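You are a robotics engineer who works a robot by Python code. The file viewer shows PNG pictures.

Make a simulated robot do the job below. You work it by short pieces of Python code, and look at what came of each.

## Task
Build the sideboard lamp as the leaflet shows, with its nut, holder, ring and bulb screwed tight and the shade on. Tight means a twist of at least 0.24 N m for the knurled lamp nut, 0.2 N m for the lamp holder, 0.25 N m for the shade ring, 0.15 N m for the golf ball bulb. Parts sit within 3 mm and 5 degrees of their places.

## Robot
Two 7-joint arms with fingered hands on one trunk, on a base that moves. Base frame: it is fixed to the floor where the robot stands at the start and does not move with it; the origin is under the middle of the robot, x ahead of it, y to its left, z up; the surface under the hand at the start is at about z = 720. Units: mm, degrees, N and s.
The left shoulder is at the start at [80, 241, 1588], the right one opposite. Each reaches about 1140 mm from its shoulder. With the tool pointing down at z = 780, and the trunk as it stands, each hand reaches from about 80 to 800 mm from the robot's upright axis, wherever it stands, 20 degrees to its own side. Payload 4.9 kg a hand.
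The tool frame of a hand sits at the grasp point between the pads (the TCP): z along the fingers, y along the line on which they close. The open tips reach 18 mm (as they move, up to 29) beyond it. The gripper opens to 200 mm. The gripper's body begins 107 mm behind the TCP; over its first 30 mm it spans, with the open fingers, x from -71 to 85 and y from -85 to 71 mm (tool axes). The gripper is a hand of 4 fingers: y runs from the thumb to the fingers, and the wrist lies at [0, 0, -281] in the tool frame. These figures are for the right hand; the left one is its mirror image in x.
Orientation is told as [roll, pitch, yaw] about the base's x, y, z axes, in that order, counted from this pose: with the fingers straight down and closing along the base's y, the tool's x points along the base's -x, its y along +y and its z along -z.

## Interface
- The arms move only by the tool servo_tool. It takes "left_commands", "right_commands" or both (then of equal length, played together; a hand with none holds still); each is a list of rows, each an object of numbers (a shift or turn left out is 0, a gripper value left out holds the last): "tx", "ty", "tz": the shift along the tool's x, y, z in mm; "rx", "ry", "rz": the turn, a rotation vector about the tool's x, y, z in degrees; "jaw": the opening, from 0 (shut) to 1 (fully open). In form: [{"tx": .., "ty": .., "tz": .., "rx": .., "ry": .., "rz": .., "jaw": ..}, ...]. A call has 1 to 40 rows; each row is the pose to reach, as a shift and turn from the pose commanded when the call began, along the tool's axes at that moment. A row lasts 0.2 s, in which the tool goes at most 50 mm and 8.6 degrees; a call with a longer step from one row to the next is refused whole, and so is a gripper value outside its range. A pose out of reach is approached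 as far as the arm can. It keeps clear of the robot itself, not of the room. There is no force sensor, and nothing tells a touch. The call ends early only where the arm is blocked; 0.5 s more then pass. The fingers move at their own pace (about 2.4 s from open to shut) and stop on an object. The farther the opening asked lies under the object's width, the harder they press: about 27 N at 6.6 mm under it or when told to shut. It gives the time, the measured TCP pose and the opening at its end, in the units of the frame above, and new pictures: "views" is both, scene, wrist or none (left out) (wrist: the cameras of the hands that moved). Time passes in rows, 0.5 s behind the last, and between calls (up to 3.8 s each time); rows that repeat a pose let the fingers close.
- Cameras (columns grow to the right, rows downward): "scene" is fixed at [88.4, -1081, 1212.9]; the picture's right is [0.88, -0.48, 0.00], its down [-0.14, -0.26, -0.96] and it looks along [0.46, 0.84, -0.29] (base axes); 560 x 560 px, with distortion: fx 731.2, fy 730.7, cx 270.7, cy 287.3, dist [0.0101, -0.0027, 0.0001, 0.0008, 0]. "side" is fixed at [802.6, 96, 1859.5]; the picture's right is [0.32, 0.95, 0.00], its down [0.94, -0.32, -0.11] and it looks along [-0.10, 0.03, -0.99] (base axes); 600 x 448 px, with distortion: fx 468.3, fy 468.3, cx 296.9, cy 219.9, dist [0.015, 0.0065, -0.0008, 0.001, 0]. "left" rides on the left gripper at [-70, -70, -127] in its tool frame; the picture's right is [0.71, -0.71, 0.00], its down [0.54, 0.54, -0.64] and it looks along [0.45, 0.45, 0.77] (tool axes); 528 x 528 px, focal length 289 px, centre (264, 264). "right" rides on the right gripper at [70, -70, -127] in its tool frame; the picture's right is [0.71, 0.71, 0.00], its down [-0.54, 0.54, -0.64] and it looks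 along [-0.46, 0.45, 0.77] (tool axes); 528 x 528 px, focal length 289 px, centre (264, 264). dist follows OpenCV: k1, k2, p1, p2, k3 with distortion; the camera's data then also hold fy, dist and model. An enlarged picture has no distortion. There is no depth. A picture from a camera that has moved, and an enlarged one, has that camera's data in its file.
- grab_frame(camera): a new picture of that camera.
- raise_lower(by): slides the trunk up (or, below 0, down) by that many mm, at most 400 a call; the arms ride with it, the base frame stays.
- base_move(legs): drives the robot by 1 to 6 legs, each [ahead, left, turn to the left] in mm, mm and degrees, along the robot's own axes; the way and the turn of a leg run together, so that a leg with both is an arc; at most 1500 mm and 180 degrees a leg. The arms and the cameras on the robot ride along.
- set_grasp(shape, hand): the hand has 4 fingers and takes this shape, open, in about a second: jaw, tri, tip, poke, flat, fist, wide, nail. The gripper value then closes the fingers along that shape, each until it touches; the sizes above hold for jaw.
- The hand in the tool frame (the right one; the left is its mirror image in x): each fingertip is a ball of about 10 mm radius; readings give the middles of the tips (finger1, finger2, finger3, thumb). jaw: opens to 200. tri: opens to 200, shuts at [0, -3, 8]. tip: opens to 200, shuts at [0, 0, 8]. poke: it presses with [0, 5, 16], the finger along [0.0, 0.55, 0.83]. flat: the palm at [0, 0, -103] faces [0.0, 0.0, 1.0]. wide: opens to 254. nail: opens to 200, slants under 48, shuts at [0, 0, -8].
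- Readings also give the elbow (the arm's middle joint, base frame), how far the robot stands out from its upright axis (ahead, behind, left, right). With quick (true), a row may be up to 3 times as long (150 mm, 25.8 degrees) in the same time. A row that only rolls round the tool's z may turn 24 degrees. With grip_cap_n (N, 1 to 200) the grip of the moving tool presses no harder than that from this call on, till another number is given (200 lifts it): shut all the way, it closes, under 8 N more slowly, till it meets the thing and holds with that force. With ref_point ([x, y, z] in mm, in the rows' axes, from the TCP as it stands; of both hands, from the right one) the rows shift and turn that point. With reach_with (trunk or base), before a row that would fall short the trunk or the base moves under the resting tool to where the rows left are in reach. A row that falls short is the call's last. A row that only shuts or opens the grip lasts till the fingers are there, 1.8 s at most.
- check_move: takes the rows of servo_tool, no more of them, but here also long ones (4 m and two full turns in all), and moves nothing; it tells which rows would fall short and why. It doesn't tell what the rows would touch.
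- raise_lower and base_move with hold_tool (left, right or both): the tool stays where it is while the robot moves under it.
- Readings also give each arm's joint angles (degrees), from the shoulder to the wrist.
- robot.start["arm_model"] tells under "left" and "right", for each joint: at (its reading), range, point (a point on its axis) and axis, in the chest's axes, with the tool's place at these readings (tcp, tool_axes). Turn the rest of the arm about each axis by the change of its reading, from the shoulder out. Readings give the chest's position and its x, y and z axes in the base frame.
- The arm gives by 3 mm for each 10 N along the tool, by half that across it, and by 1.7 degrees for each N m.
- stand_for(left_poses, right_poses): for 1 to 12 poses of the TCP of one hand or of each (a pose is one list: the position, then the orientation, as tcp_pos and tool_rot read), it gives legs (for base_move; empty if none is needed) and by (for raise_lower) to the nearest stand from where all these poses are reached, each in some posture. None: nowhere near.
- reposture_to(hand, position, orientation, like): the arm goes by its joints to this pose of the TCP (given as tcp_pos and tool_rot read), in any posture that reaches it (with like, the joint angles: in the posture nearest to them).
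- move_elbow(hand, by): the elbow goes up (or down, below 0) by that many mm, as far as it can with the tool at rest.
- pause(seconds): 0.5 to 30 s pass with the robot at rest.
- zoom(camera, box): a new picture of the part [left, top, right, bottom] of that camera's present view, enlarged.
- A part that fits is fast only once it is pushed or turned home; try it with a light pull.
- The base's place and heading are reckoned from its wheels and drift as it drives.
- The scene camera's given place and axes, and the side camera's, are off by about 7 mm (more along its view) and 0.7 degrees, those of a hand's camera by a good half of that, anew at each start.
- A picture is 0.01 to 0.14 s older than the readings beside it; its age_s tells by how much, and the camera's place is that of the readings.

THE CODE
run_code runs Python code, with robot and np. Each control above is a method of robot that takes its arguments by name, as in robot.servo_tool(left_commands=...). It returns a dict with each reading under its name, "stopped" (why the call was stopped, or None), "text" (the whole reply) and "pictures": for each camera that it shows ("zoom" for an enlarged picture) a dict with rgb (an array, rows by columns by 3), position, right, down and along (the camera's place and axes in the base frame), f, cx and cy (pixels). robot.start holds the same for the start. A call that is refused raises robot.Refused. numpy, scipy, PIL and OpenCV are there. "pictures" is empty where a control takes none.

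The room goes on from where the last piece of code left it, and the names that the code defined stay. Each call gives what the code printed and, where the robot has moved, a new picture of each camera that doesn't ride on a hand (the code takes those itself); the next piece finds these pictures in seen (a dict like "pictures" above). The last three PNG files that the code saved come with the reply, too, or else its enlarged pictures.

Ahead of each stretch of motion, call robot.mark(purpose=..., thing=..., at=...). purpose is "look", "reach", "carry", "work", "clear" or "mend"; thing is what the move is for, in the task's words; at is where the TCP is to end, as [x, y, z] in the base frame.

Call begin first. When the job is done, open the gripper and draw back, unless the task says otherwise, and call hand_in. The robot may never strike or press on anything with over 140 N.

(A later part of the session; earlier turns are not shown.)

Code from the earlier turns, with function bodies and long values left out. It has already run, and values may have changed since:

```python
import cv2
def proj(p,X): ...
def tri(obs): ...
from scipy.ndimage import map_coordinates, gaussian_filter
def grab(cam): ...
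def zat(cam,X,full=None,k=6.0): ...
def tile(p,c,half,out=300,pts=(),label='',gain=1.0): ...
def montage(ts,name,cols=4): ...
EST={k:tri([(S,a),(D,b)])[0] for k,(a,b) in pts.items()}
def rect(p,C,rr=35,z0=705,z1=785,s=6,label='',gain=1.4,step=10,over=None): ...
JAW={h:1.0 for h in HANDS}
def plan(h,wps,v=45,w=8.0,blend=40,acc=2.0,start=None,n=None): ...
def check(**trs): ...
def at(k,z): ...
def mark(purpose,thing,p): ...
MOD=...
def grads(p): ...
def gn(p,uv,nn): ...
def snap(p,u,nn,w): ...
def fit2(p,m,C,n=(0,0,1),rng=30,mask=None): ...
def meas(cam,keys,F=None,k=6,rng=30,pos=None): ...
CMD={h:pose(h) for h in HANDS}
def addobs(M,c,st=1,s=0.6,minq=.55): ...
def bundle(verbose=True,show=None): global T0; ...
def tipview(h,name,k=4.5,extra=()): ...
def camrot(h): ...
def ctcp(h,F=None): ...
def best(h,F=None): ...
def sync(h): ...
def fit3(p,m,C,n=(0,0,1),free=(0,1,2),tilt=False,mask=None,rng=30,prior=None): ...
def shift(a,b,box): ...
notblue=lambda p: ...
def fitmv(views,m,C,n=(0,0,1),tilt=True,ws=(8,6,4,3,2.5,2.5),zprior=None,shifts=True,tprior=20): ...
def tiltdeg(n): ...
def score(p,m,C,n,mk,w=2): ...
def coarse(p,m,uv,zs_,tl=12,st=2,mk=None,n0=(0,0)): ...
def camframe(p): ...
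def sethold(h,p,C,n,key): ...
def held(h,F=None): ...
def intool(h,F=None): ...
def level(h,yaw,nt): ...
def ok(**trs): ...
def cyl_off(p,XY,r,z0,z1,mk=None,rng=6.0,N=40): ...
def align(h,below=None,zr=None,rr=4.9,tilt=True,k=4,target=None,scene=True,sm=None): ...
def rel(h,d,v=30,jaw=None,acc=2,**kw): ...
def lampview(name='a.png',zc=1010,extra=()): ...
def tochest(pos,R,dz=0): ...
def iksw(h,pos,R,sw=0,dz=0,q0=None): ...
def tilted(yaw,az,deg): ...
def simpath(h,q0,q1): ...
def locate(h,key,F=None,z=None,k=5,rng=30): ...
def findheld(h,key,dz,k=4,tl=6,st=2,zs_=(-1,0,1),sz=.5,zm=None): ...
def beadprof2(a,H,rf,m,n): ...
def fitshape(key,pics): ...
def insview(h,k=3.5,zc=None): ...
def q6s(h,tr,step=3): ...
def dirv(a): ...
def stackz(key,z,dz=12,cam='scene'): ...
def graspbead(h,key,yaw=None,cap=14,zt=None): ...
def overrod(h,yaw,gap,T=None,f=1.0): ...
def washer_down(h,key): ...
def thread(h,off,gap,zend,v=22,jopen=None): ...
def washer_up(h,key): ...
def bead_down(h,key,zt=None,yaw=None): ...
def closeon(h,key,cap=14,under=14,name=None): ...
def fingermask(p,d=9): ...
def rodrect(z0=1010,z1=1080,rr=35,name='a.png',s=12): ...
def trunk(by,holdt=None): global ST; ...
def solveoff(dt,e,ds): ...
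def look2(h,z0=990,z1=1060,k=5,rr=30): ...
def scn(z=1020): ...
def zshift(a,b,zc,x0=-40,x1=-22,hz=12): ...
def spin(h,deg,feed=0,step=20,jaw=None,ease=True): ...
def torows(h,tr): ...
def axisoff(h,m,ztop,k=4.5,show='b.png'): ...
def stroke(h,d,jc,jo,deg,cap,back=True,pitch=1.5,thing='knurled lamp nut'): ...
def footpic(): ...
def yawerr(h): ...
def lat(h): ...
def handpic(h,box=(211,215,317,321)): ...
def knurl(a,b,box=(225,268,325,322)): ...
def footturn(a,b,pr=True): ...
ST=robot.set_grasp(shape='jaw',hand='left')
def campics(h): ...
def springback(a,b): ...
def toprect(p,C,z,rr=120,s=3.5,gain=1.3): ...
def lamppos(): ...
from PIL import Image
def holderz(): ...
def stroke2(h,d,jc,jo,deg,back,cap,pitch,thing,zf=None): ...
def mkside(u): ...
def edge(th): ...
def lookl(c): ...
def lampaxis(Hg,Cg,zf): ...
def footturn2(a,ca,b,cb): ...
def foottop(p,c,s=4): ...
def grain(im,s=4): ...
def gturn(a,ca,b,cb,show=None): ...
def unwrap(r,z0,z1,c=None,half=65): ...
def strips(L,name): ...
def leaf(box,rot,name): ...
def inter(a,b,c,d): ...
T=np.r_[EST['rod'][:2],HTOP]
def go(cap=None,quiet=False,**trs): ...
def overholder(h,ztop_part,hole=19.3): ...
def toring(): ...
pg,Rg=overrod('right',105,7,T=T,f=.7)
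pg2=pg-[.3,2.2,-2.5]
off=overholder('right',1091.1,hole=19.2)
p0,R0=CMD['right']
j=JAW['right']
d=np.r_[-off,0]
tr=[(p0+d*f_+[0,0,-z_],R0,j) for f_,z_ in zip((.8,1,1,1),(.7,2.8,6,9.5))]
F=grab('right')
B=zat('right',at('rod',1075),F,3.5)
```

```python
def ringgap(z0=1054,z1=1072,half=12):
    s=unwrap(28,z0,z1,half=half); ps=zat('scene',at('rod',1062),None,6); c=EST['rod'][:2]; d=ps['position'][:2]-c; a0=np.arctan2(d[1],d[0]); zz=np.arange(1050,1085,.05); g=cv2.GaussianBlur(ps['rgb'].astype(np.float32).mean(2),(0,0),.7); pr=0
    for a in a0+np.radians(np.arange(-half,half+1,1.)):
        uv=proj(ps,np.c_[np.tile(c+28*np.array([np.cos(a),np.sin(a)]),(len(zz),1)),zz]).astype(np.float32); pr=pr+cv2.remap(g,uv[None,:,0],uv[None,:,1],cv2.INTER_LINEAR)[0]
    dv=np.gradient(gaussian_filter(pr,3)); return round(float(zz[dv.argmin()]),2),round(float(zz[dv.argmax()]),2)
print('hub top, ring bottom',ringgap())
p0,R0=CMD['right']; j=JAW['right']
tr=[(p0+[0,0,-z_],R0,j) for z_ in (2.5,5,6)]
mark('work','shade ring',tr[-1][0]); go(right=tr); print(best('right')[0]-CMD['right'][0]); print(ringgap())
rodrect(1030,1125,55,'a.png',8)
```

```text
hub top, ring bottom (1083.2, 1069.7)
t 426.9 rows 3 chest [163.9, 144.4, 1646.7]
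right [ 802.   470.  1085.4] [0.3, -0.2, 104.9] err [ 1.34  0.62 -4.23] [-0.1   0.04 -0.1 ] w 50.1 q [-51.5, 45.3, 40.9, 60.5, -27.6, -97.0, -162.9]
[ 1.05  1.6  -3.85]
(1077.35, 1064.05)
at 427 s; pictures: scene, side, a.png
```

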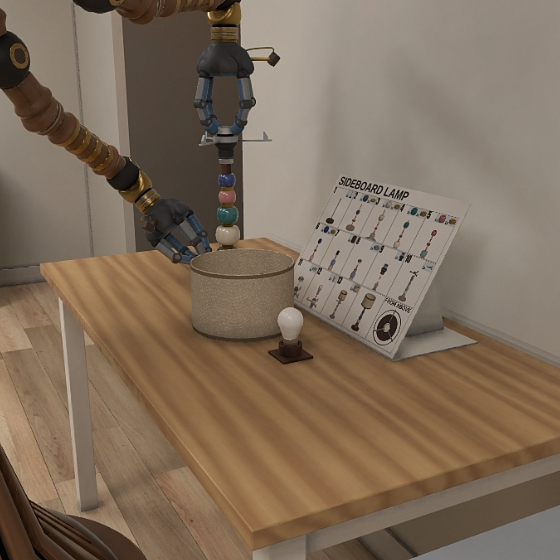

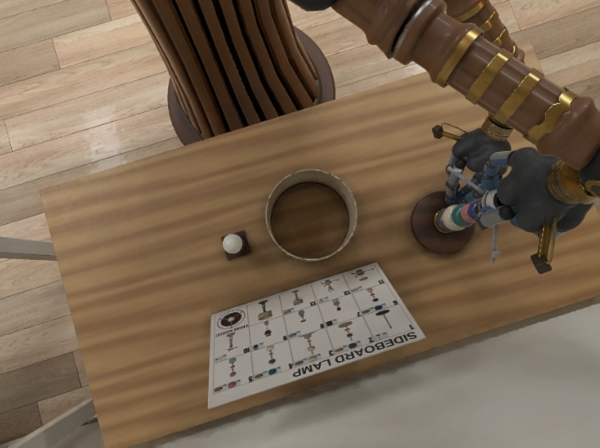

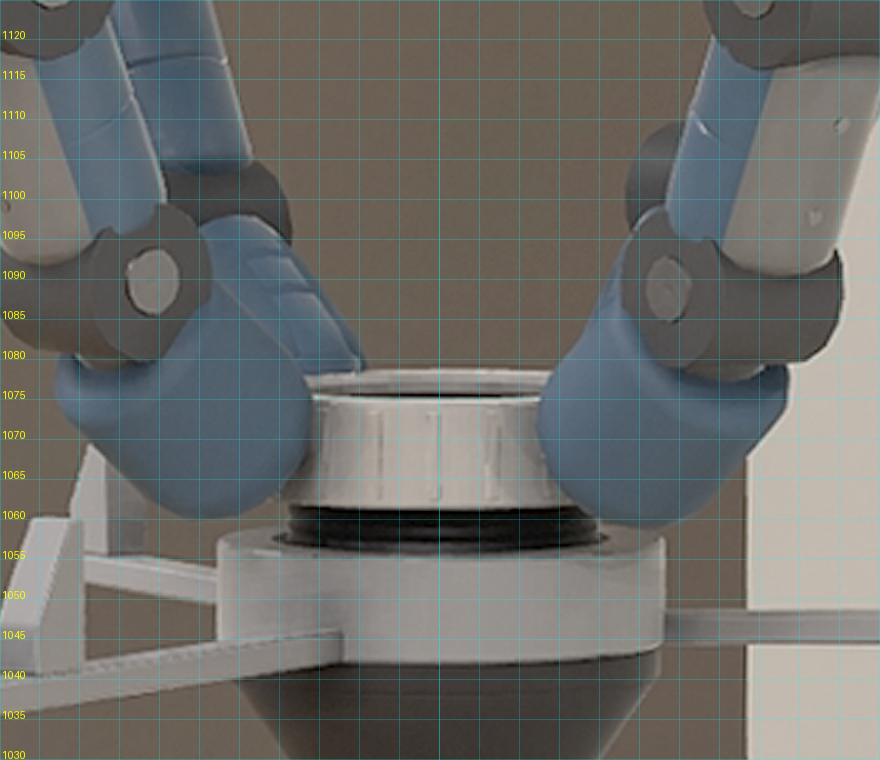

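```python
FOOT5=footpic()
p0,R0=CMD['right']; j=JAW['right']; p1=p0+[0,0,-2]
sv=CMD['right']; CMD['right']=(p1,R0); tr=[(p1,R0,j)]+spin('right',325,1.8,step=23.5); CMD['right']=sv
if ok(right=tr):
    mark('work','shade ring',tr[-1][0]); go(right=tr); print(best('right')[0]-CMD['right'][0],yawerr('right'),lat('right')); print(ringgap())
    rodrect(1030,1125,55,'a.png',8); footturn(FOOT5,footpic())
```

```text
t 430.7 rows 16 chest [163.9, 143.4, 1649.1]
right [ 802.   471.  1083.3] [0.2, -0.4, 139.8] err [ 1.35  1.62 -2.53] [-0.11  0.13 -0.2 ] w 48.8 q [-62.4, 67.5, 92.8, 59.6, -71.2, -76.8, 145.8]
[ 1.96  1.63 -3.21] (-0.2, -0.39) (0.18, 32.3)
(1057.25, 1062.3)
   foot turned -0.25 deg (q 0.98), moved [0.43 0.23]
at 431 s; pictures: scene, side, a.png
```

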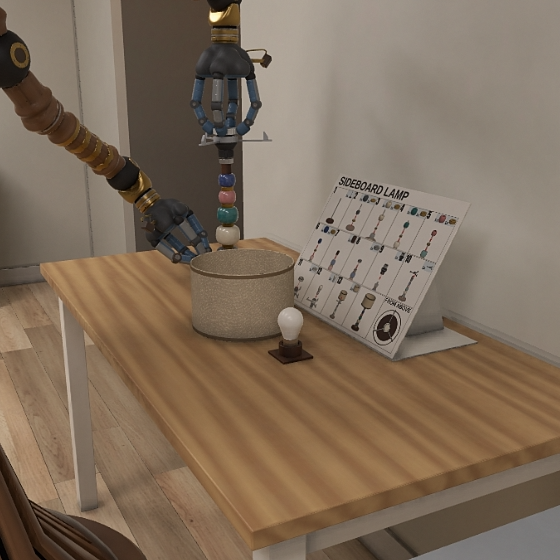

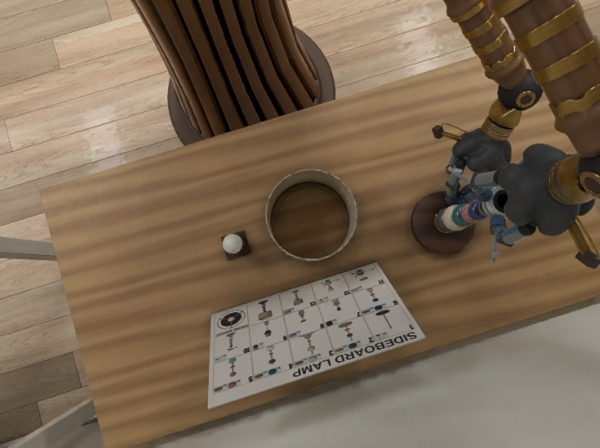

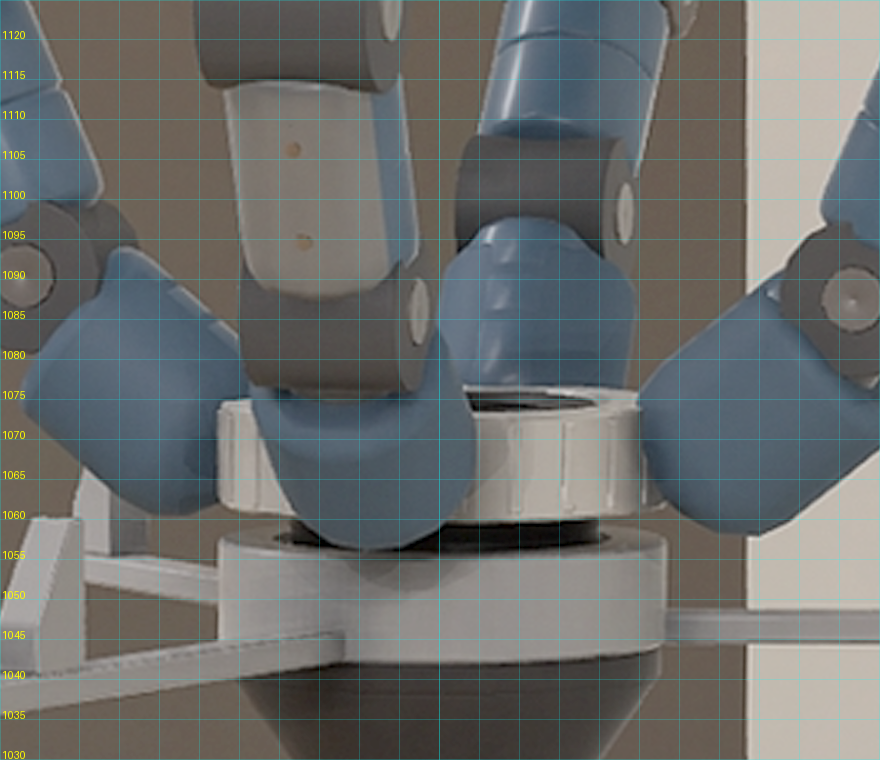

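```python
p0,R0=CMD['right']; mark('work','shade ring',p0)
go(quiet=True,right=[(p0,R0,.35)]); go(right=spin('right',-325,0,step=23.5))
print('hand - axis',best('right')[0]-at('rod',0),ringgap()); off=axisoff('right',MOD['ring'],1075.4)
rodrect(1030,1125,55,'a.png',8)
```

```text
t 435.4 rows 15 chest [164.4, 143.8, 1646.9]
right [ 800.3  471.7 1081.6] [0.6, -0.2, 105.1] err [-0.35  2.32 -4.23] [-0.18  0.33  0.1 ] w 70.2 q [-44.3, 42.2, 25.1, 59.6, -16.2, -99.1, -156.9]
hand - axis [   1.18    1.54 1081.57] (1075.75, 1078.4)
axis off [0.34 1.17] q 0.88 tcp z 1081.6
at 435 s; pictures: scene, side, b.png, a.png
```

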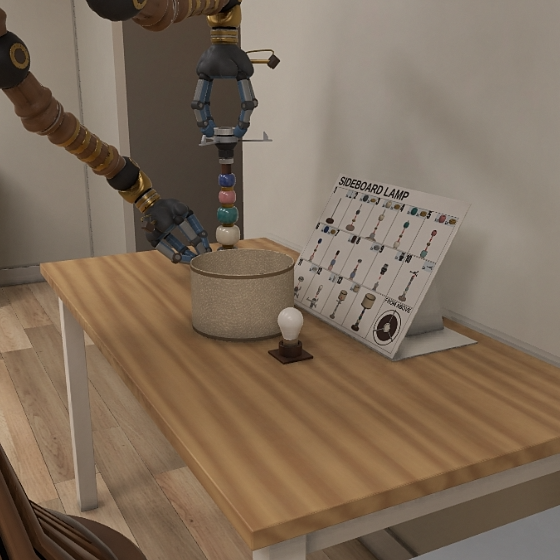

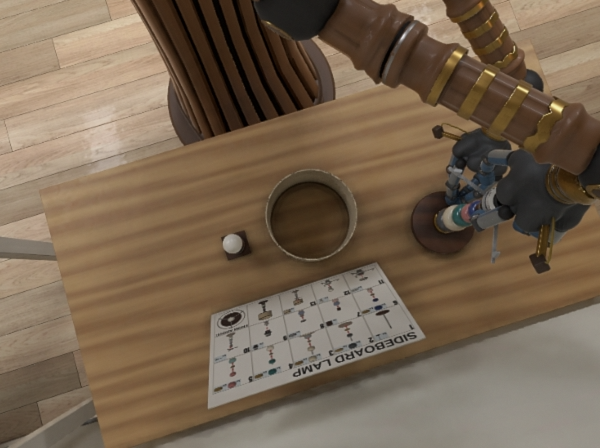

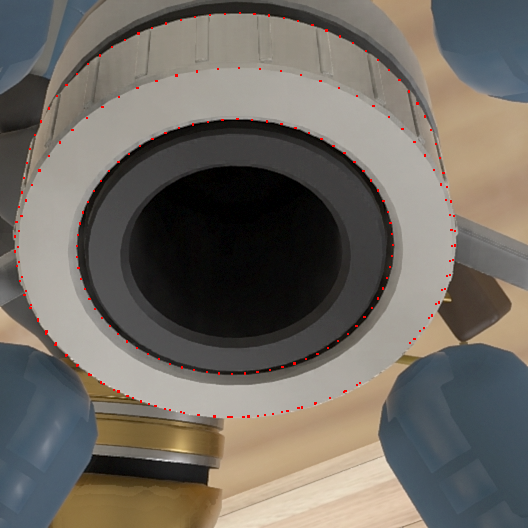

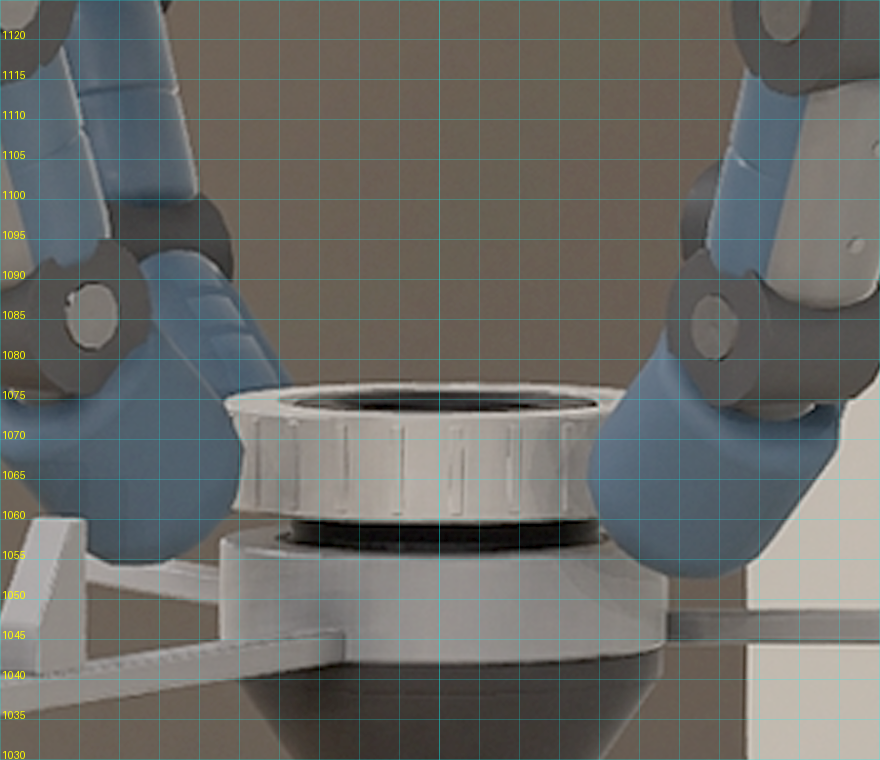

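```python
def ringb():
    ps=zat('scene',at('rod',1062),None,6); c=EST['rod'][:2]; d=ps['position'][:2]-c; a0=np.arctan2(d[1],d[0]); zz=np.arange(1053,1068,.05); g=cv2.GaussianBlur(ps['rgb'].astype(np.float32).mean(2),(0,0),.7); pr=0
    for a in a0+np.radians(np.arange(10,26,1.)):
        uv=proj(ps,np.c_[np.tile(c+28*np.array([np.cos(a),np.sin(a)]),(len(zz),1)),zz]).astype(np.float32); pr=pr+cv2.remap(g,uv[None,:,0],uv[None,:,1],cv2.INTER_LINEAR)[0]
    dv=np.gradient(gaussian_filter(pr,3)); return round(float(zz[dv.argmax()]),2)
print(ringb())
r=stroke2('right',(.2,.5,0),.21,.35,325,0,14,2.0,'shade ring',ringb)
rodrect(1030,1125,55,'a.png',8); footturn(FOOT5,footpic())
```

```text
1062.25
t 440.9 rows 15 chest [164.8, 144.6, 1648.6]
right [ 801.3  472.  1079.4] [0.1, -0.8, 139.6] err [ 0.46  2.11 -4.62] [ 0.22  0.37 -0.4 ] w 53.9 q [-62.5, 65.5, 90.0, 59.7, -67.8, -78.2, 146.2]
  yawerr (-0.4, -0.38) lat (-0.33, 34.2) off [ 0.83  1.6  -4.3 ] z 1060.45
   foot turned -0.25 deg (q 0.98), moved [1.37 0.3 ]
at 441 s; pictures: scene, side, a.png
```

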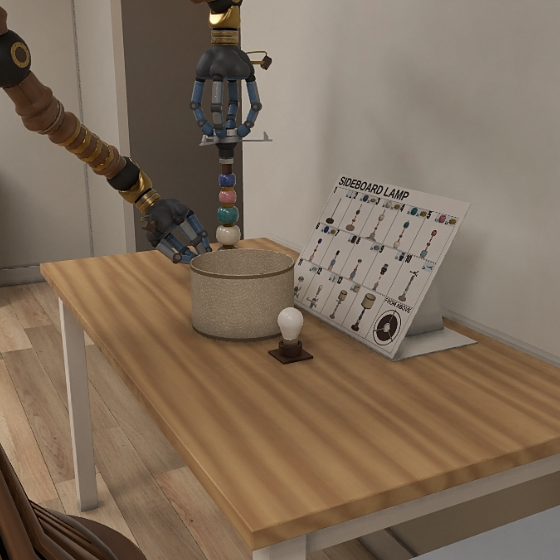

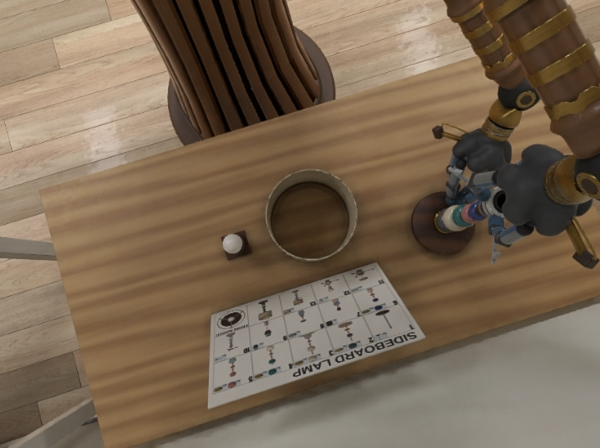

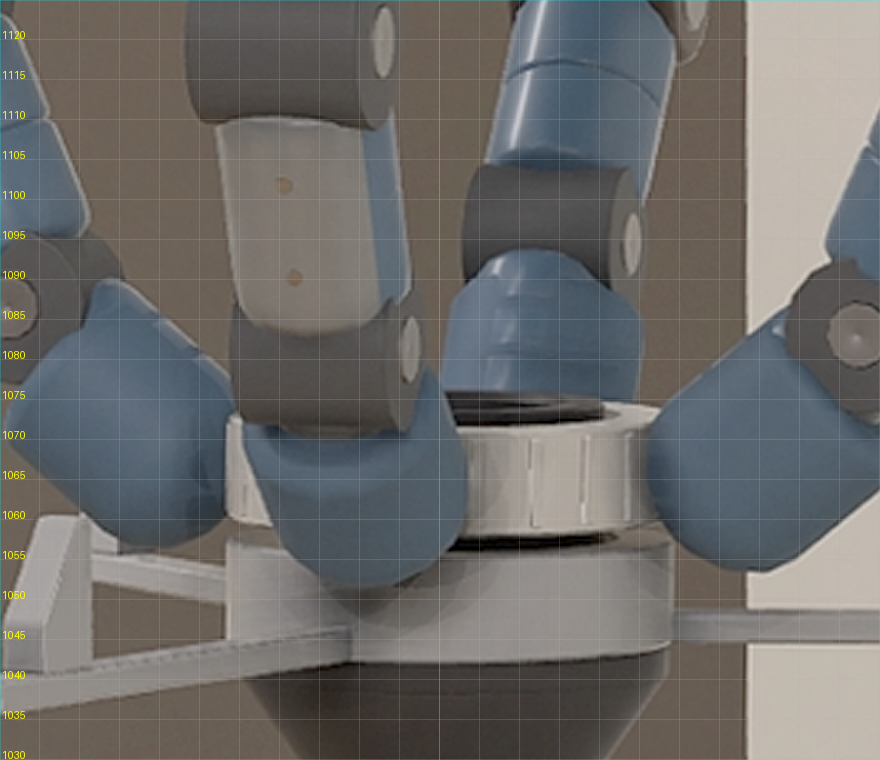

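```python
EST['rod'][:2]=[801.5,470.9]
p0,R0=CMD['right']; mark('work','shade ring',p0)
go(quiet=True,right=[(p0,R0,.35)]); go(right=spin('right',-325,0,step=23.5))
print('hand - axis',best('right')[0]-at('rod',0),ringb()); off=axisoff('right',MOD['ring'],1073.6,show=None)
d=np.r_[np.clip(off*.5,-1,1),0]
r=stroke2('right',d,.21,.35,325,0,14,2.0,'shade ring',ringb)
rodrect(1030,1125,55,'a.png',8); footturn(FOOT5,footpic())
```

```text
t 446.3 rows 15 chest [165.5, 144.1, 1646.3]
right [ 801.4  471.4 1080.6] [0.3, -0.4, 105.1] err [ 0.56  1.51 -3.42] [0.09 0.09 0.1 ] w 70.0 q [-41.5, 41.1, 19.1, 60.2, -12.0, -99.4, -154.8]
hand - axis [  -0.3     0.53 1080.12] 1060.3
axis off [0.9  0.55] q 0.75 tcp z 1080.1
t 452.6 rows 15 chest [166.2, 145.9, 1647.0]
right [ 801.1  470.5 1076.8] [0.4, -0.4, 139.8] err [-0.18  0.33 -5.42] [-0.26  0.26 -0.2 ] w 54.1 q [-62.0, 60.1, 79.6, 59.6, -58.8, -83.6, 149.0]
  yawerr (-0.2, -0.16) lat (0.01, 34.9) off [ 0.37  1.35 -4.94] z 1058.8
   foot turned -0.50 deg (q 0.98), moved [1.68 0.34]
at 453 s; pictures: scene, side, a.png
```

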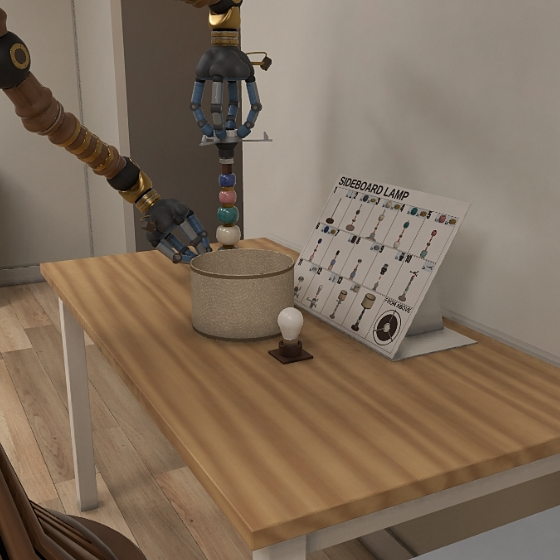

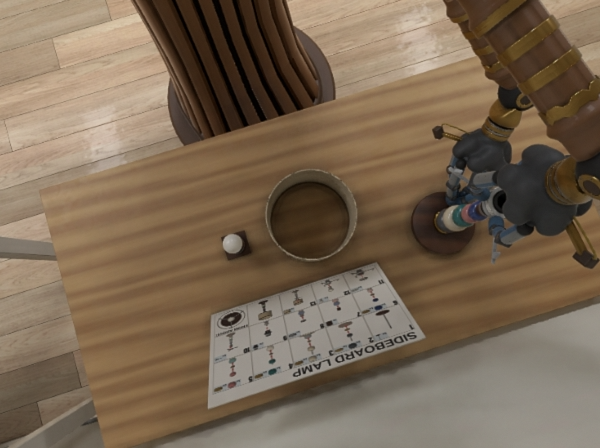

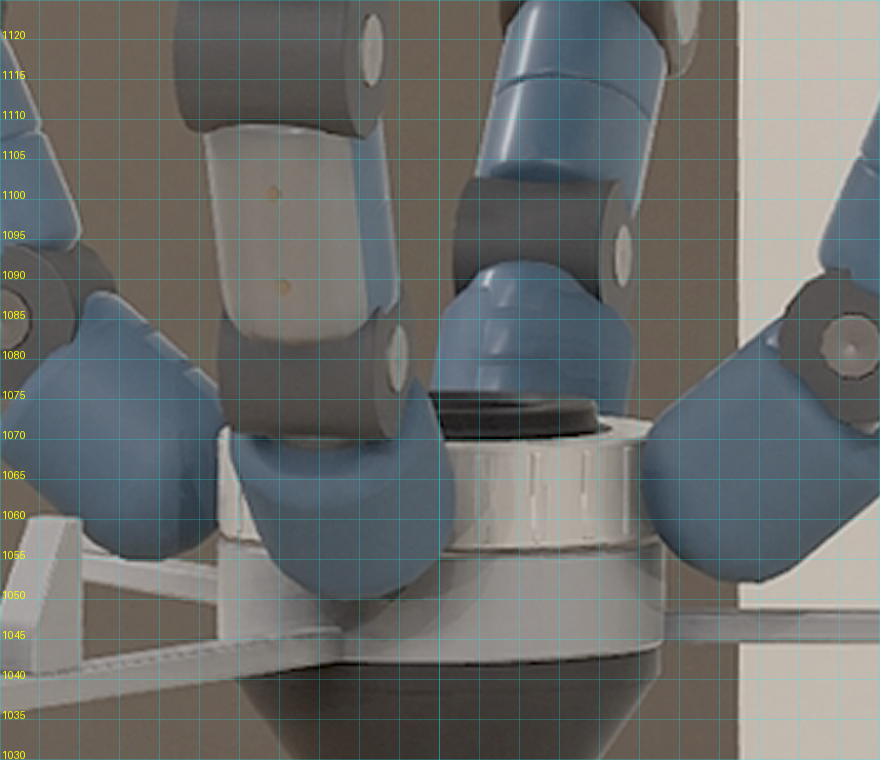

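```python
p0,R0=CMD['right']; mark('work','shade ring',p0)
go(quiet=True,right=[(p0,R0,.35)]); go(right=spin('right',-240,0,step=23.5))
print('hand - axis',best('right')[0]-at('rod',0),ringb(),'free yawerr',yawerr('right')); off=axisoff('right',MOD['ring'],1071.8,show=None)
FOOT6=footpic()
def status(h='right'):
    print('  yawerr',yawerr(h),'lat',lat(h),'off',best(h)[0]-CMD[h][0],'w',ST[h+'_grip_width']); return footturn(FOOT6,footpic())
d=np.r_[np.clip(off*.5,-1,1),0]
r=stroke2('right',d,.21,.35,90,0,14,2.0,'shade ring',ringb); status()
rodrect(1030,1125,55,'a.png',8)
```

```text
t 457.8 rows 12 chest [164.2, 144.7, 1647.1]
right [ 801.1  472.3 1077.6] [0.3, 0.2, 19.9] err [-0.18  2.13 -4.62] [-0.   -0.01 -0.1 ] w 71.8 q [-51.7, 45.6, 41.9, 59.3, -28.2, -95.8, -78.0]
hand - axis [   0.37    1.3  1077.7 ] 1058.75 free yawerr (-0.1, 0.01)
axis off [ 1.21 -1.91] q 0.67 tcp z 1077.7
t 461.0 rows 5 chest [165.0, 145.1, 1646.3]
right [ 802.8  471.4 1077.4] [-0.3, 0.6, -70.5] err [ 0.92  2.18 -4.32] [ 0.25  0.18 -0.5 ] w 53.6 q [-57.8, 50.6, 58.8, 60.3, -40.7, -91.7, 5.8]
  yawerr (-0.5, -0.5) lat (-0.21, 34.4) off [ 1.09  2.71 -4.27] z 1058.45
  yawerr (-0.5, -0.5) lat (-0.21, 34.4) off [ 1.09  2.71 -4.27] w 53.6
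   foot turned 0.00 deg (q 0.98), moved [ 0.04 -0.1 ]
at 461 s; pictures: scene, side, a.png
```

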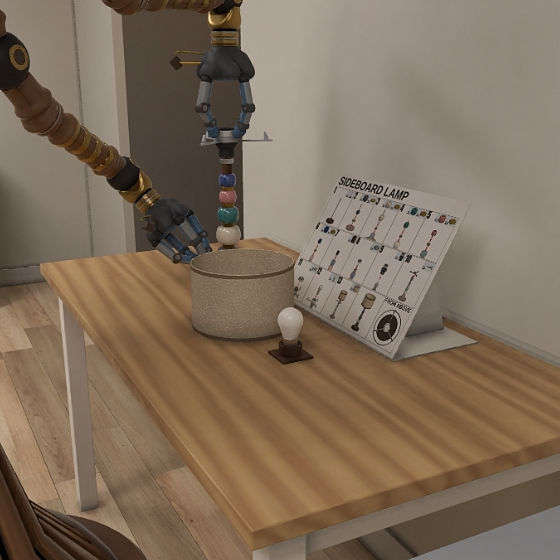

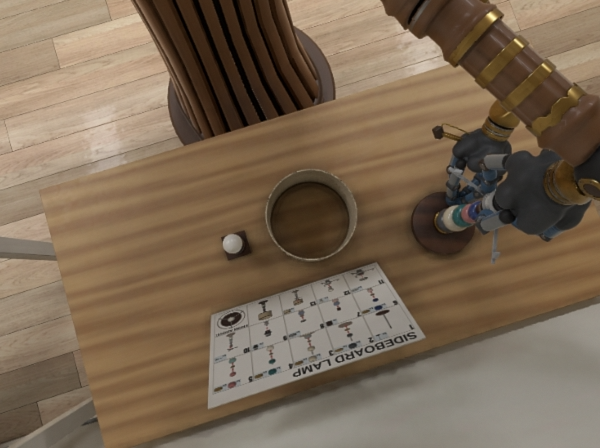

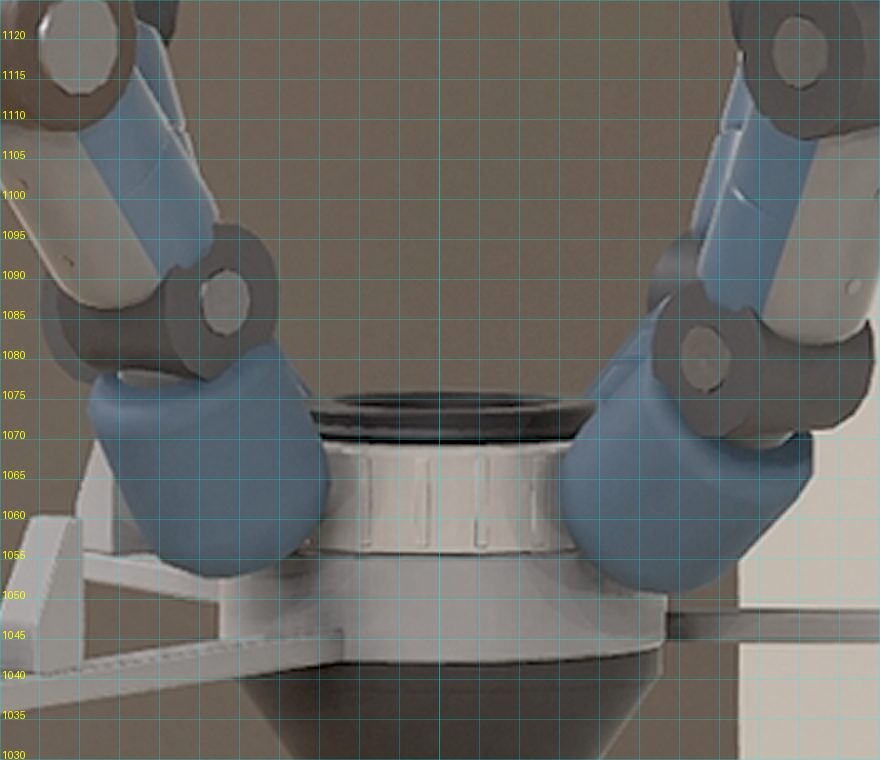

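```python
mark('work','shade ring',CMD['right'][0])
for i,dg in enumerate((30,25,20,20,20)):
    go(quiet=True,right=spin('right',dg,0,step=10,ease=False)); print(ST['right_tool_rot'][2],ST['right_joint angles'][6]); ft=status()
    if np.mean(yawerr('right'))>.25 or abs(ft)>1.5 or abs(lat('right')[0])>2.5: break
rodrect(1030,1125,55,'a.png',8); print(ringb())
```

```text
-100.0 34.0
  yawerr (0.0, -0.13) lat (-1.16, 34.7) off [ 0.68  2.17 -4.64] w 53.6
   foot turned 0.00 deg (q 0.98), moved [ 0.03 -0.1 ]
-124.3 57.0
  yawerr (0.7, 0.66) lat (-3.86, 35.0) off [-0.11  1.78 -4.27] w 53.4
   foot turned 0.00 deg (q 0.98), moved [ 0.03 -0.05]
1058.1
at 463 s; pictures: scene, side, a.png
```

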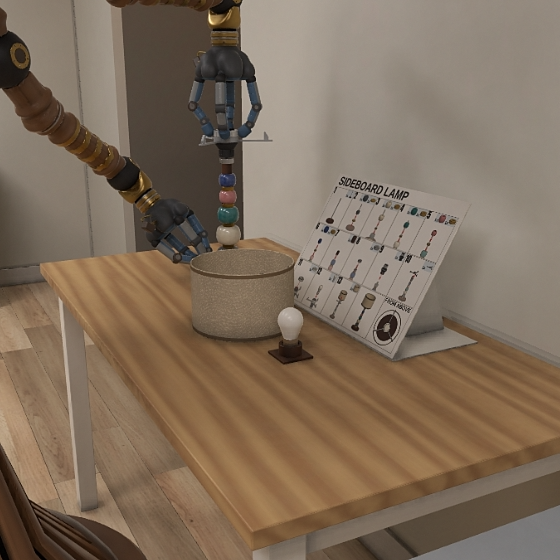

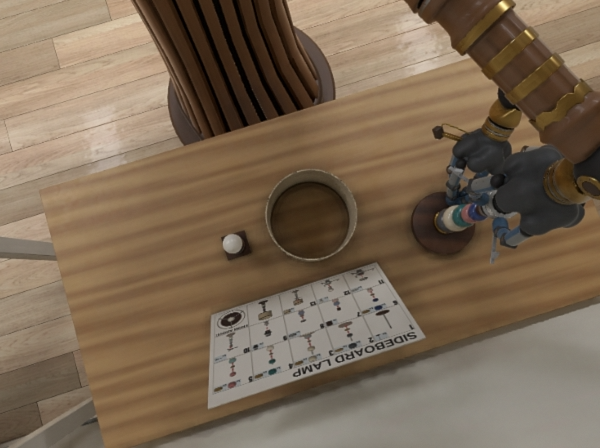

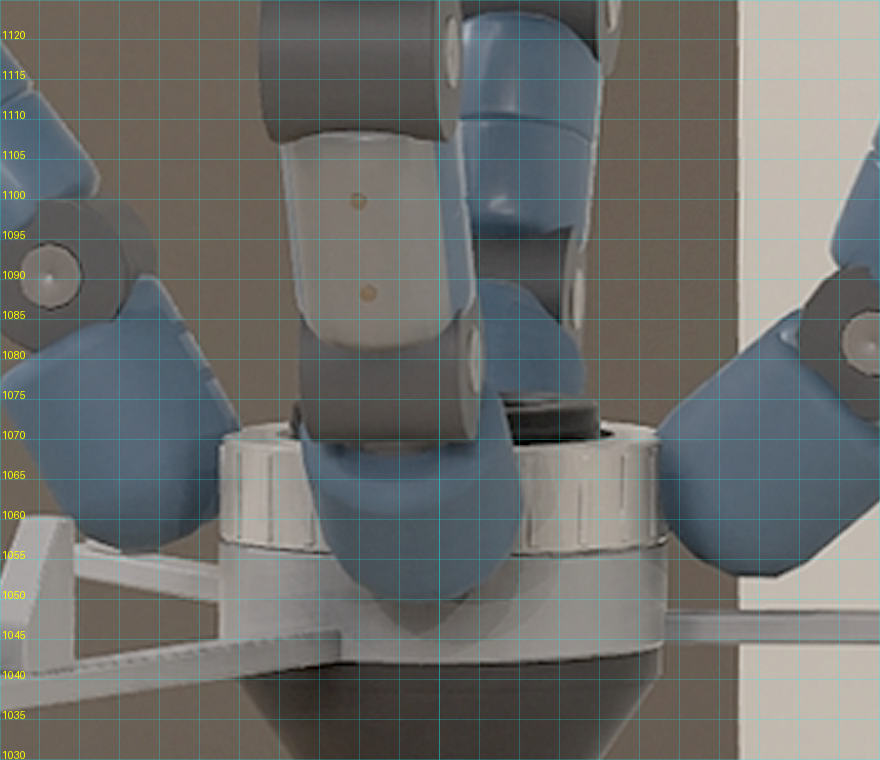

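```python
G0=grab('right'); p0,R0=CMD['right']; mark('clear','shade ring',p0+[0,0,50]); go(right=[(p0,R0,.35)]); print(yawerr('right'), springback(G0,grab('right')))
Fs=grab('scene'); Fd=grab('side'); b1=zat('scene',EST['bulb']-[0,0,20],Fs,6); b2=zat('side',EST['bulb'],Fd,6)
rect(b1,EST['bulb'],55,700,820,8,'',1.4,step=5).save('a.png'); Image.fromarray(b2['rgb']).resize((1200,894),Image.LANCZOS).save('b.png')
```

```text
t 465.2 rows 1 chest [164.5, 144.4, 1647.5]
right [ 801.8  471.1 1077.5] [-0.2, 0.1, -125.1] err [-0.08  1.88 -4.22] [-0.02 -0.2  -0.1 ] w 70.9 q [-60.0, 53.8, 66.8, 60.0, -47.5, -88.8, 57.7]
(-0.1, -0.13) (array([-0.74, -0.46, -1.19,  0.96]), 85, 0.14)
at 465 s; pictures: scene, side, a.png, b.png
```

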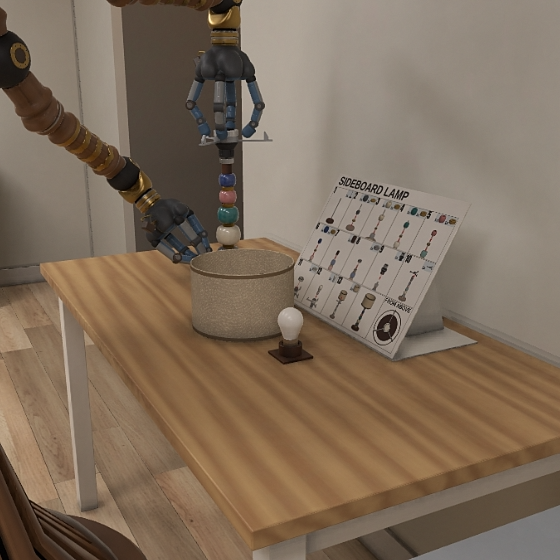

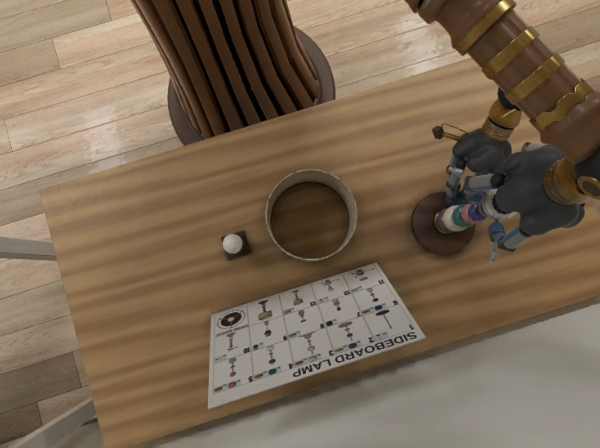

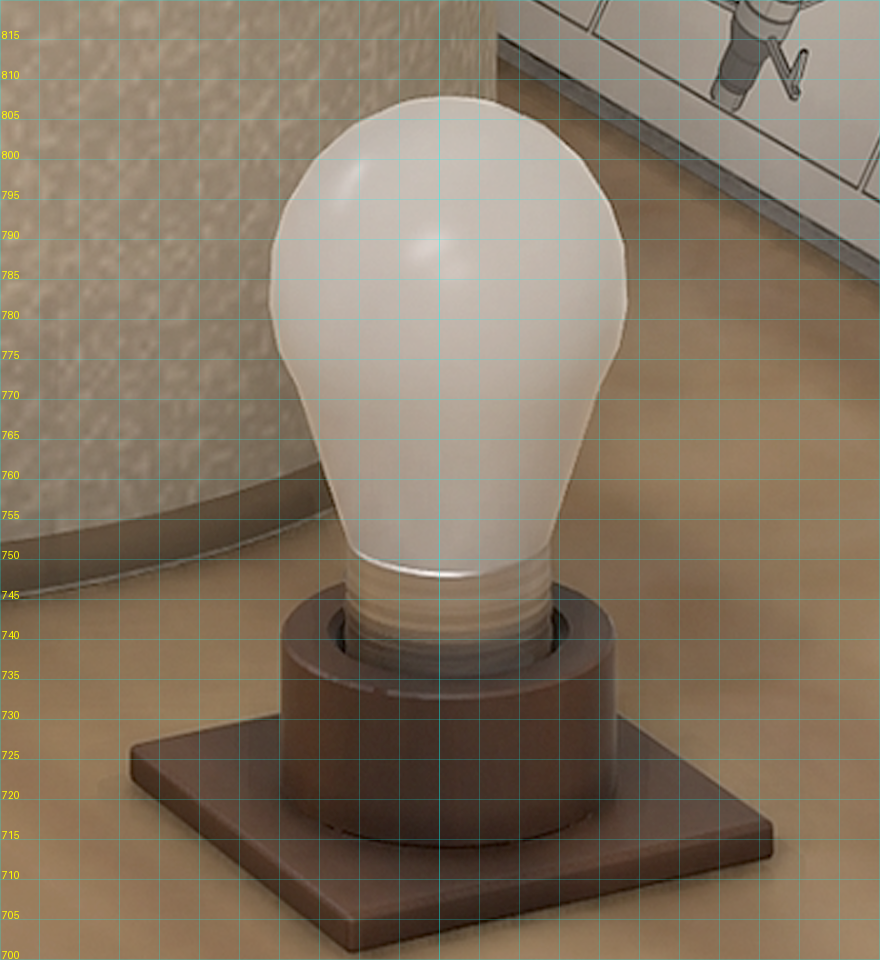

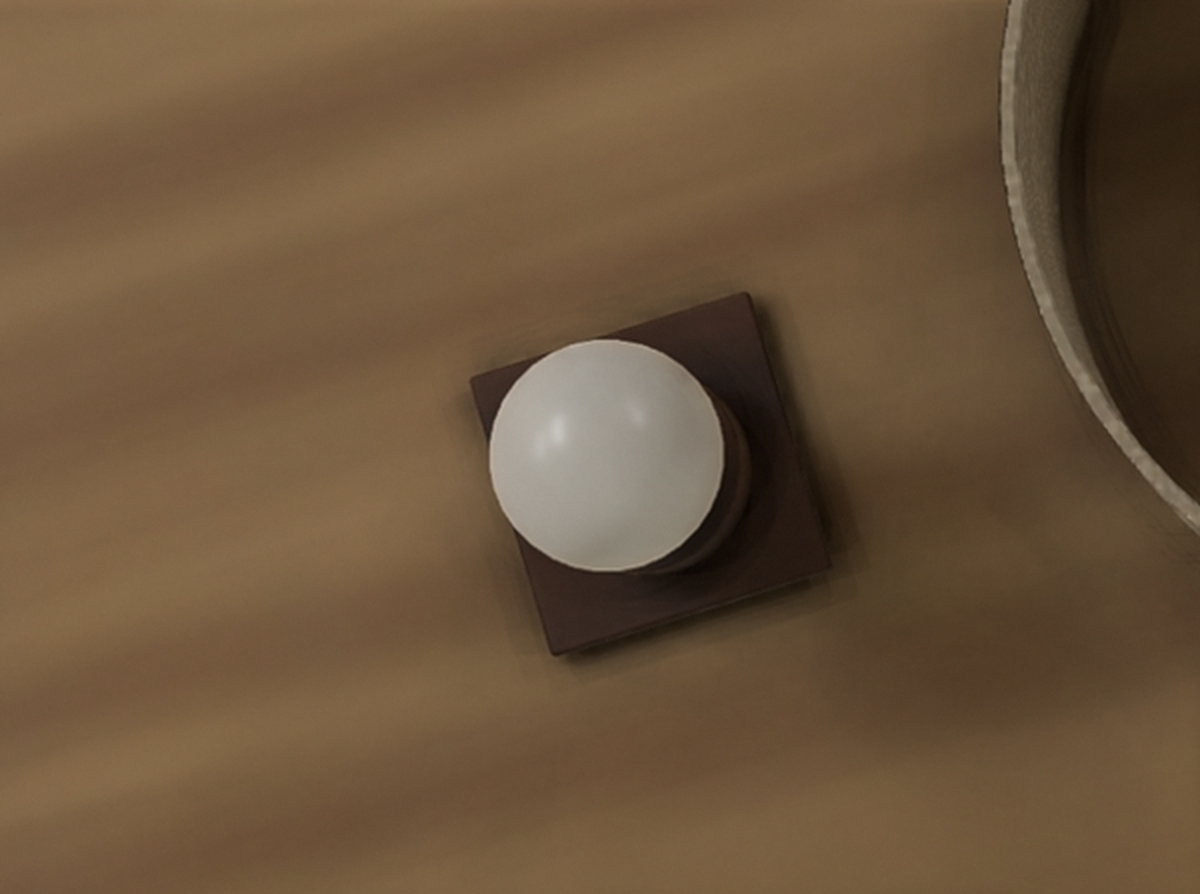

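```python
pf=[(22.3*np.sin(a),-22.3+22.3*np.cos(a)) for a in np.radians(np.arange(4,118,6))]+[(18.6,-34.8),(13,-53.5)]
MOD['bulb']={'prof':pf,'circ':[],'H':53.5,'R':22.3}
g=EST['bulb']+[0,0,22.3]
u1,p1_,q1,_=fit2(b1,MOD['bulb'],g,rng=20); u2,p2_,q2,_=fit2(b2,MOD['bulb'],g,rng=20); X,res=tri([(b1,u1),(b2,u2)]); print(X,res,q1,q2)
EST['bulb']=X
montage([tile(s,p.mean(0),int((p.max(0)-p.min(0)).max()*.7+5),500,[(p,'red')],'',1.2) for s,p in((b1,p1_),(b2,p2_))],'a.png',2)
p0,R0=CMD['right']; pb=np.r_[X[:2]-[0,1.5],842]
tr=plan('right',[dict(p=p0+[0,0,50],jaw=.35,blend=14,v=28),dict(p=p0+[-50,-150,38],R=tilted(-82,40,9),blend=50),dict(p=[712,110,975],R=tilted(-8,20,9),blend=80),dict(p=pb+[3,6,62],R=tilted(36,0,2),jaw=.31,blend=40),dict(p=pb,yaw=45,v=28)],v=46)
for t in tr: print(t[0])
q6s('right',tr,2); print(ok(right=tr))
```

```text
[691.08 -24.7  806.22] [0.1, 0.1] 0.9666666666666667 1.0
[ 801.88  469.22 1088.33]
[ 801.88  469.22 1108.16]
[ 799.45  461.93 1130.2 ]
[ 790.9   436.27 1129.08]
[ 782.05  409.72 1126.96]
[ 773.2   383.18 1124.83]
[ 764.44  356.71 1122.44]
[ 756.7   331.08 1116.98]
[ 750.35  307.07 1107.95]
[ 745.29  284.43 1095.5 ]
[ 741.07  262.5  1080.48]
[ 736.9   240.61 1065.34]
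[ 732.72  218.71 1050.2 ]
[ 728.55  196.82 1035.05]
[ 724.38  174.93 1019.91]
[ 720.3   153.03 1005.03]
[716.42 131.13 990.7 ]
[712.73 109.19 976.88]
[709.12  86.51 963.16]
[705.72  63.82 950.02]
[702.52  41.12 937.44]
[699.4   18.43 925.07]
[696.52  -1.92 911.81]
[694.14 -16.65 894.25]
[692.36 -23.66 868.29]
[691.4  -25.57 848.57]
[691.08 -26.2  842.  ]
right q6 [-101, -106, -110, -111, -110, -108, -105, -101, -97, -94, -94, -93, -88, -86, -86]
True
at 465 s; pictures: scene, side, a.png
```

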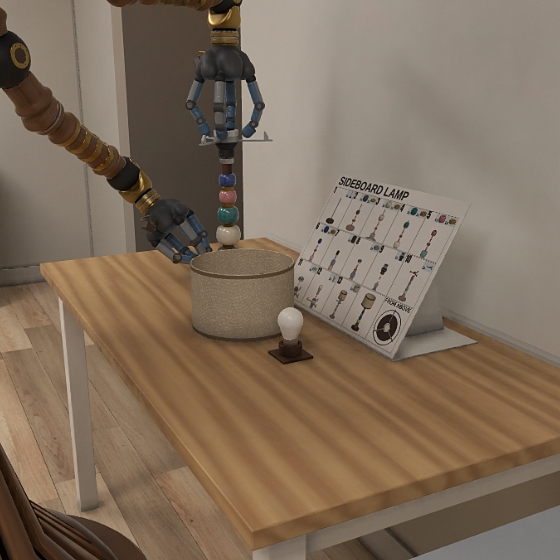

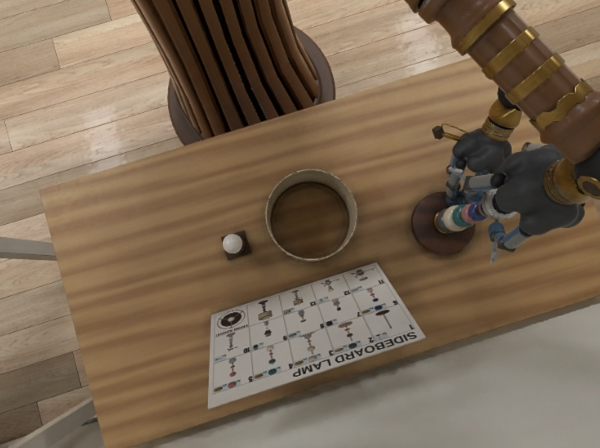

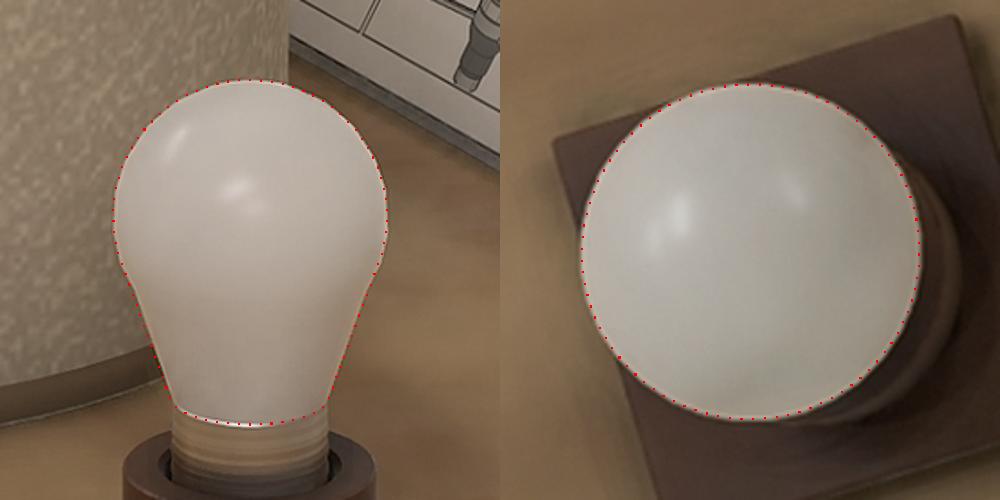

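```python
mark('reach','golf ball bulb',pb); go(right=tr)
X,dxy,q,obs=locate('right','bulb'); print(X,dxy,q,best('right')[0])
F=grab('right'); B=zat('right',EST['bulb']-[0,0,25],F,3); uv,u,q,d=fit2(B,MOD['bulb'],X,rng=20,mask=fingermask(B)); tile(B,(264,264),264,800,[(u,'red')],'',1.0).save('b.png')
rodrect(1020,1115,120,'a.png',5)
```

```text
t 471.8 rows 27 chest [162.6, 142.3, 1648.1]
right [690.4 -23.9 839. ] [0.4, 0.0, 44.6] err [-0.68  2.3  -3.  ] [ 0.28  0.28 -0.4 ] w 62.4 q [-91.8, -35.2, 57.4, 92.3, 30.7, -73.7, -88.7]
[693.58 -24.17 806.22] [ 2.12 -0.62] 1.0 [691.04 -23.69 838.26]
at 472 s; pictures: scene, side, b.png, a.png
```

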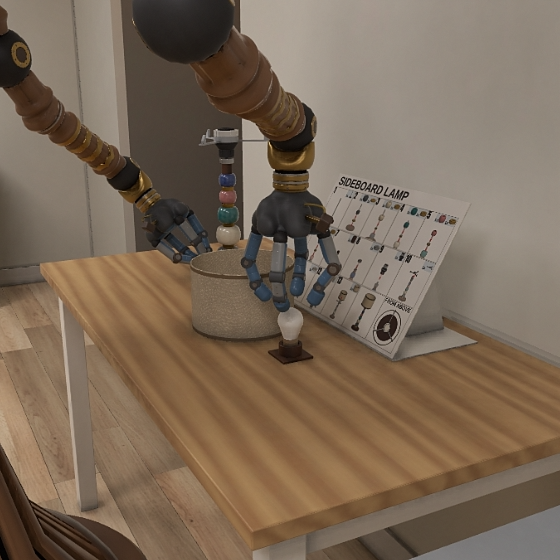

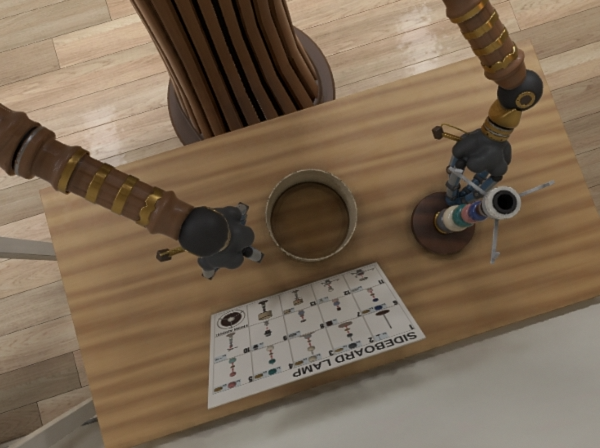

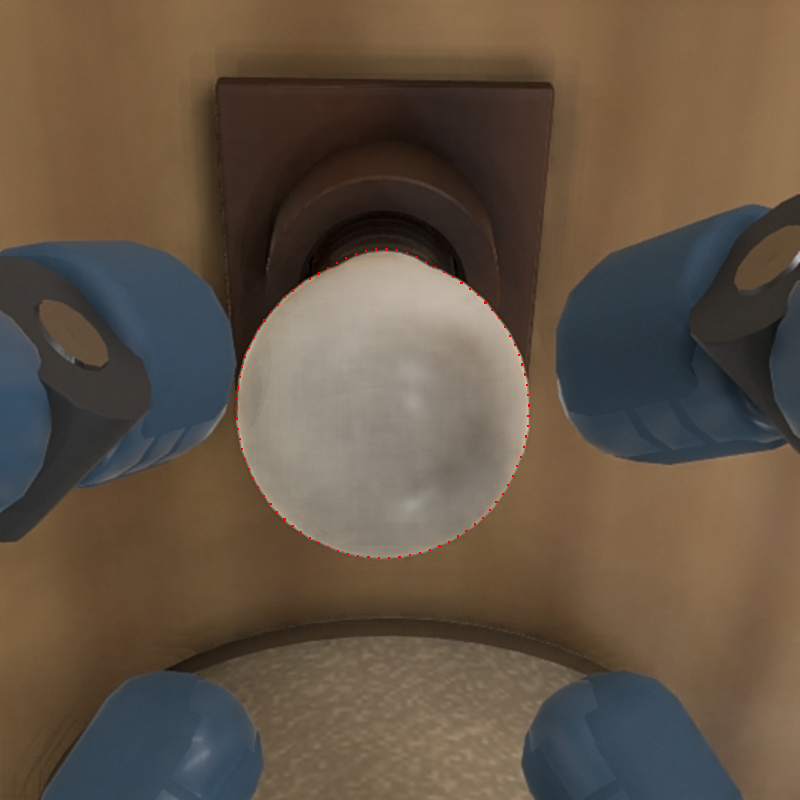

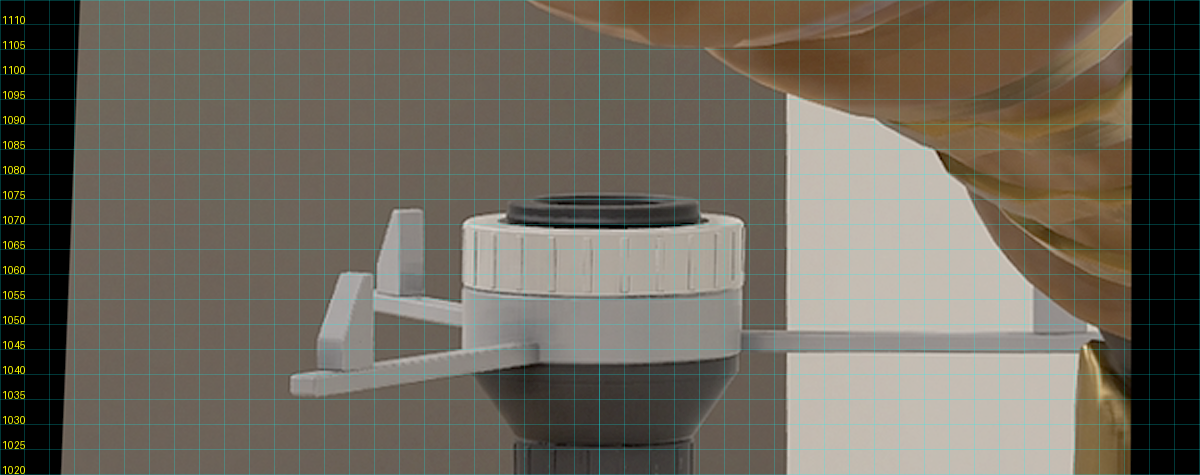

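```python
p0,R0=CMD['right']; p1=np.r_[p0[:2]+dxy,798.3]
tr=plan('right',[dict(p=np.r_[p1[:2],828],blend=6),dict(p=p1,jaw=.30)],v=14,acc=1.5)
mark('reach','golf ball bulb',p1); go(right=tr)
X,d2,q,obs=locate('right','bulb'); print(X,d2,q,best('right')[0])
b1=zat('scene',EST['bulb']-[0,0,35],None,6); rect(b1,EST['bulb'],60,715,825,7,'',1.4,step=5).save('a.png')
F=grab('right'); B=zat('right',EST['bulb']-[0,0,25],F,2.6); tile(B,(264,264),264,800,[],'',1.0).save('b.png')
```

```text
t 473.2 rows 5 chest [162.6, 142.2, 1648.0]
right [688.8 -24.4 794.9] [0.3, -0.1, 44.7] err [-4.4   2.42 -3.4 ] [ 0.28  0.14 -0.3 ] w 60.9 q [-90.8, -30.3, 58.8, 84.8, 27.5, -70.1, -93.4]
[692.49 -23.89 806.22] [2.76 0.68] 0.9777777777777777 [689.35 -24.5  794.85]
at 473 s; pictures: scene, side, a.png, b.png
```

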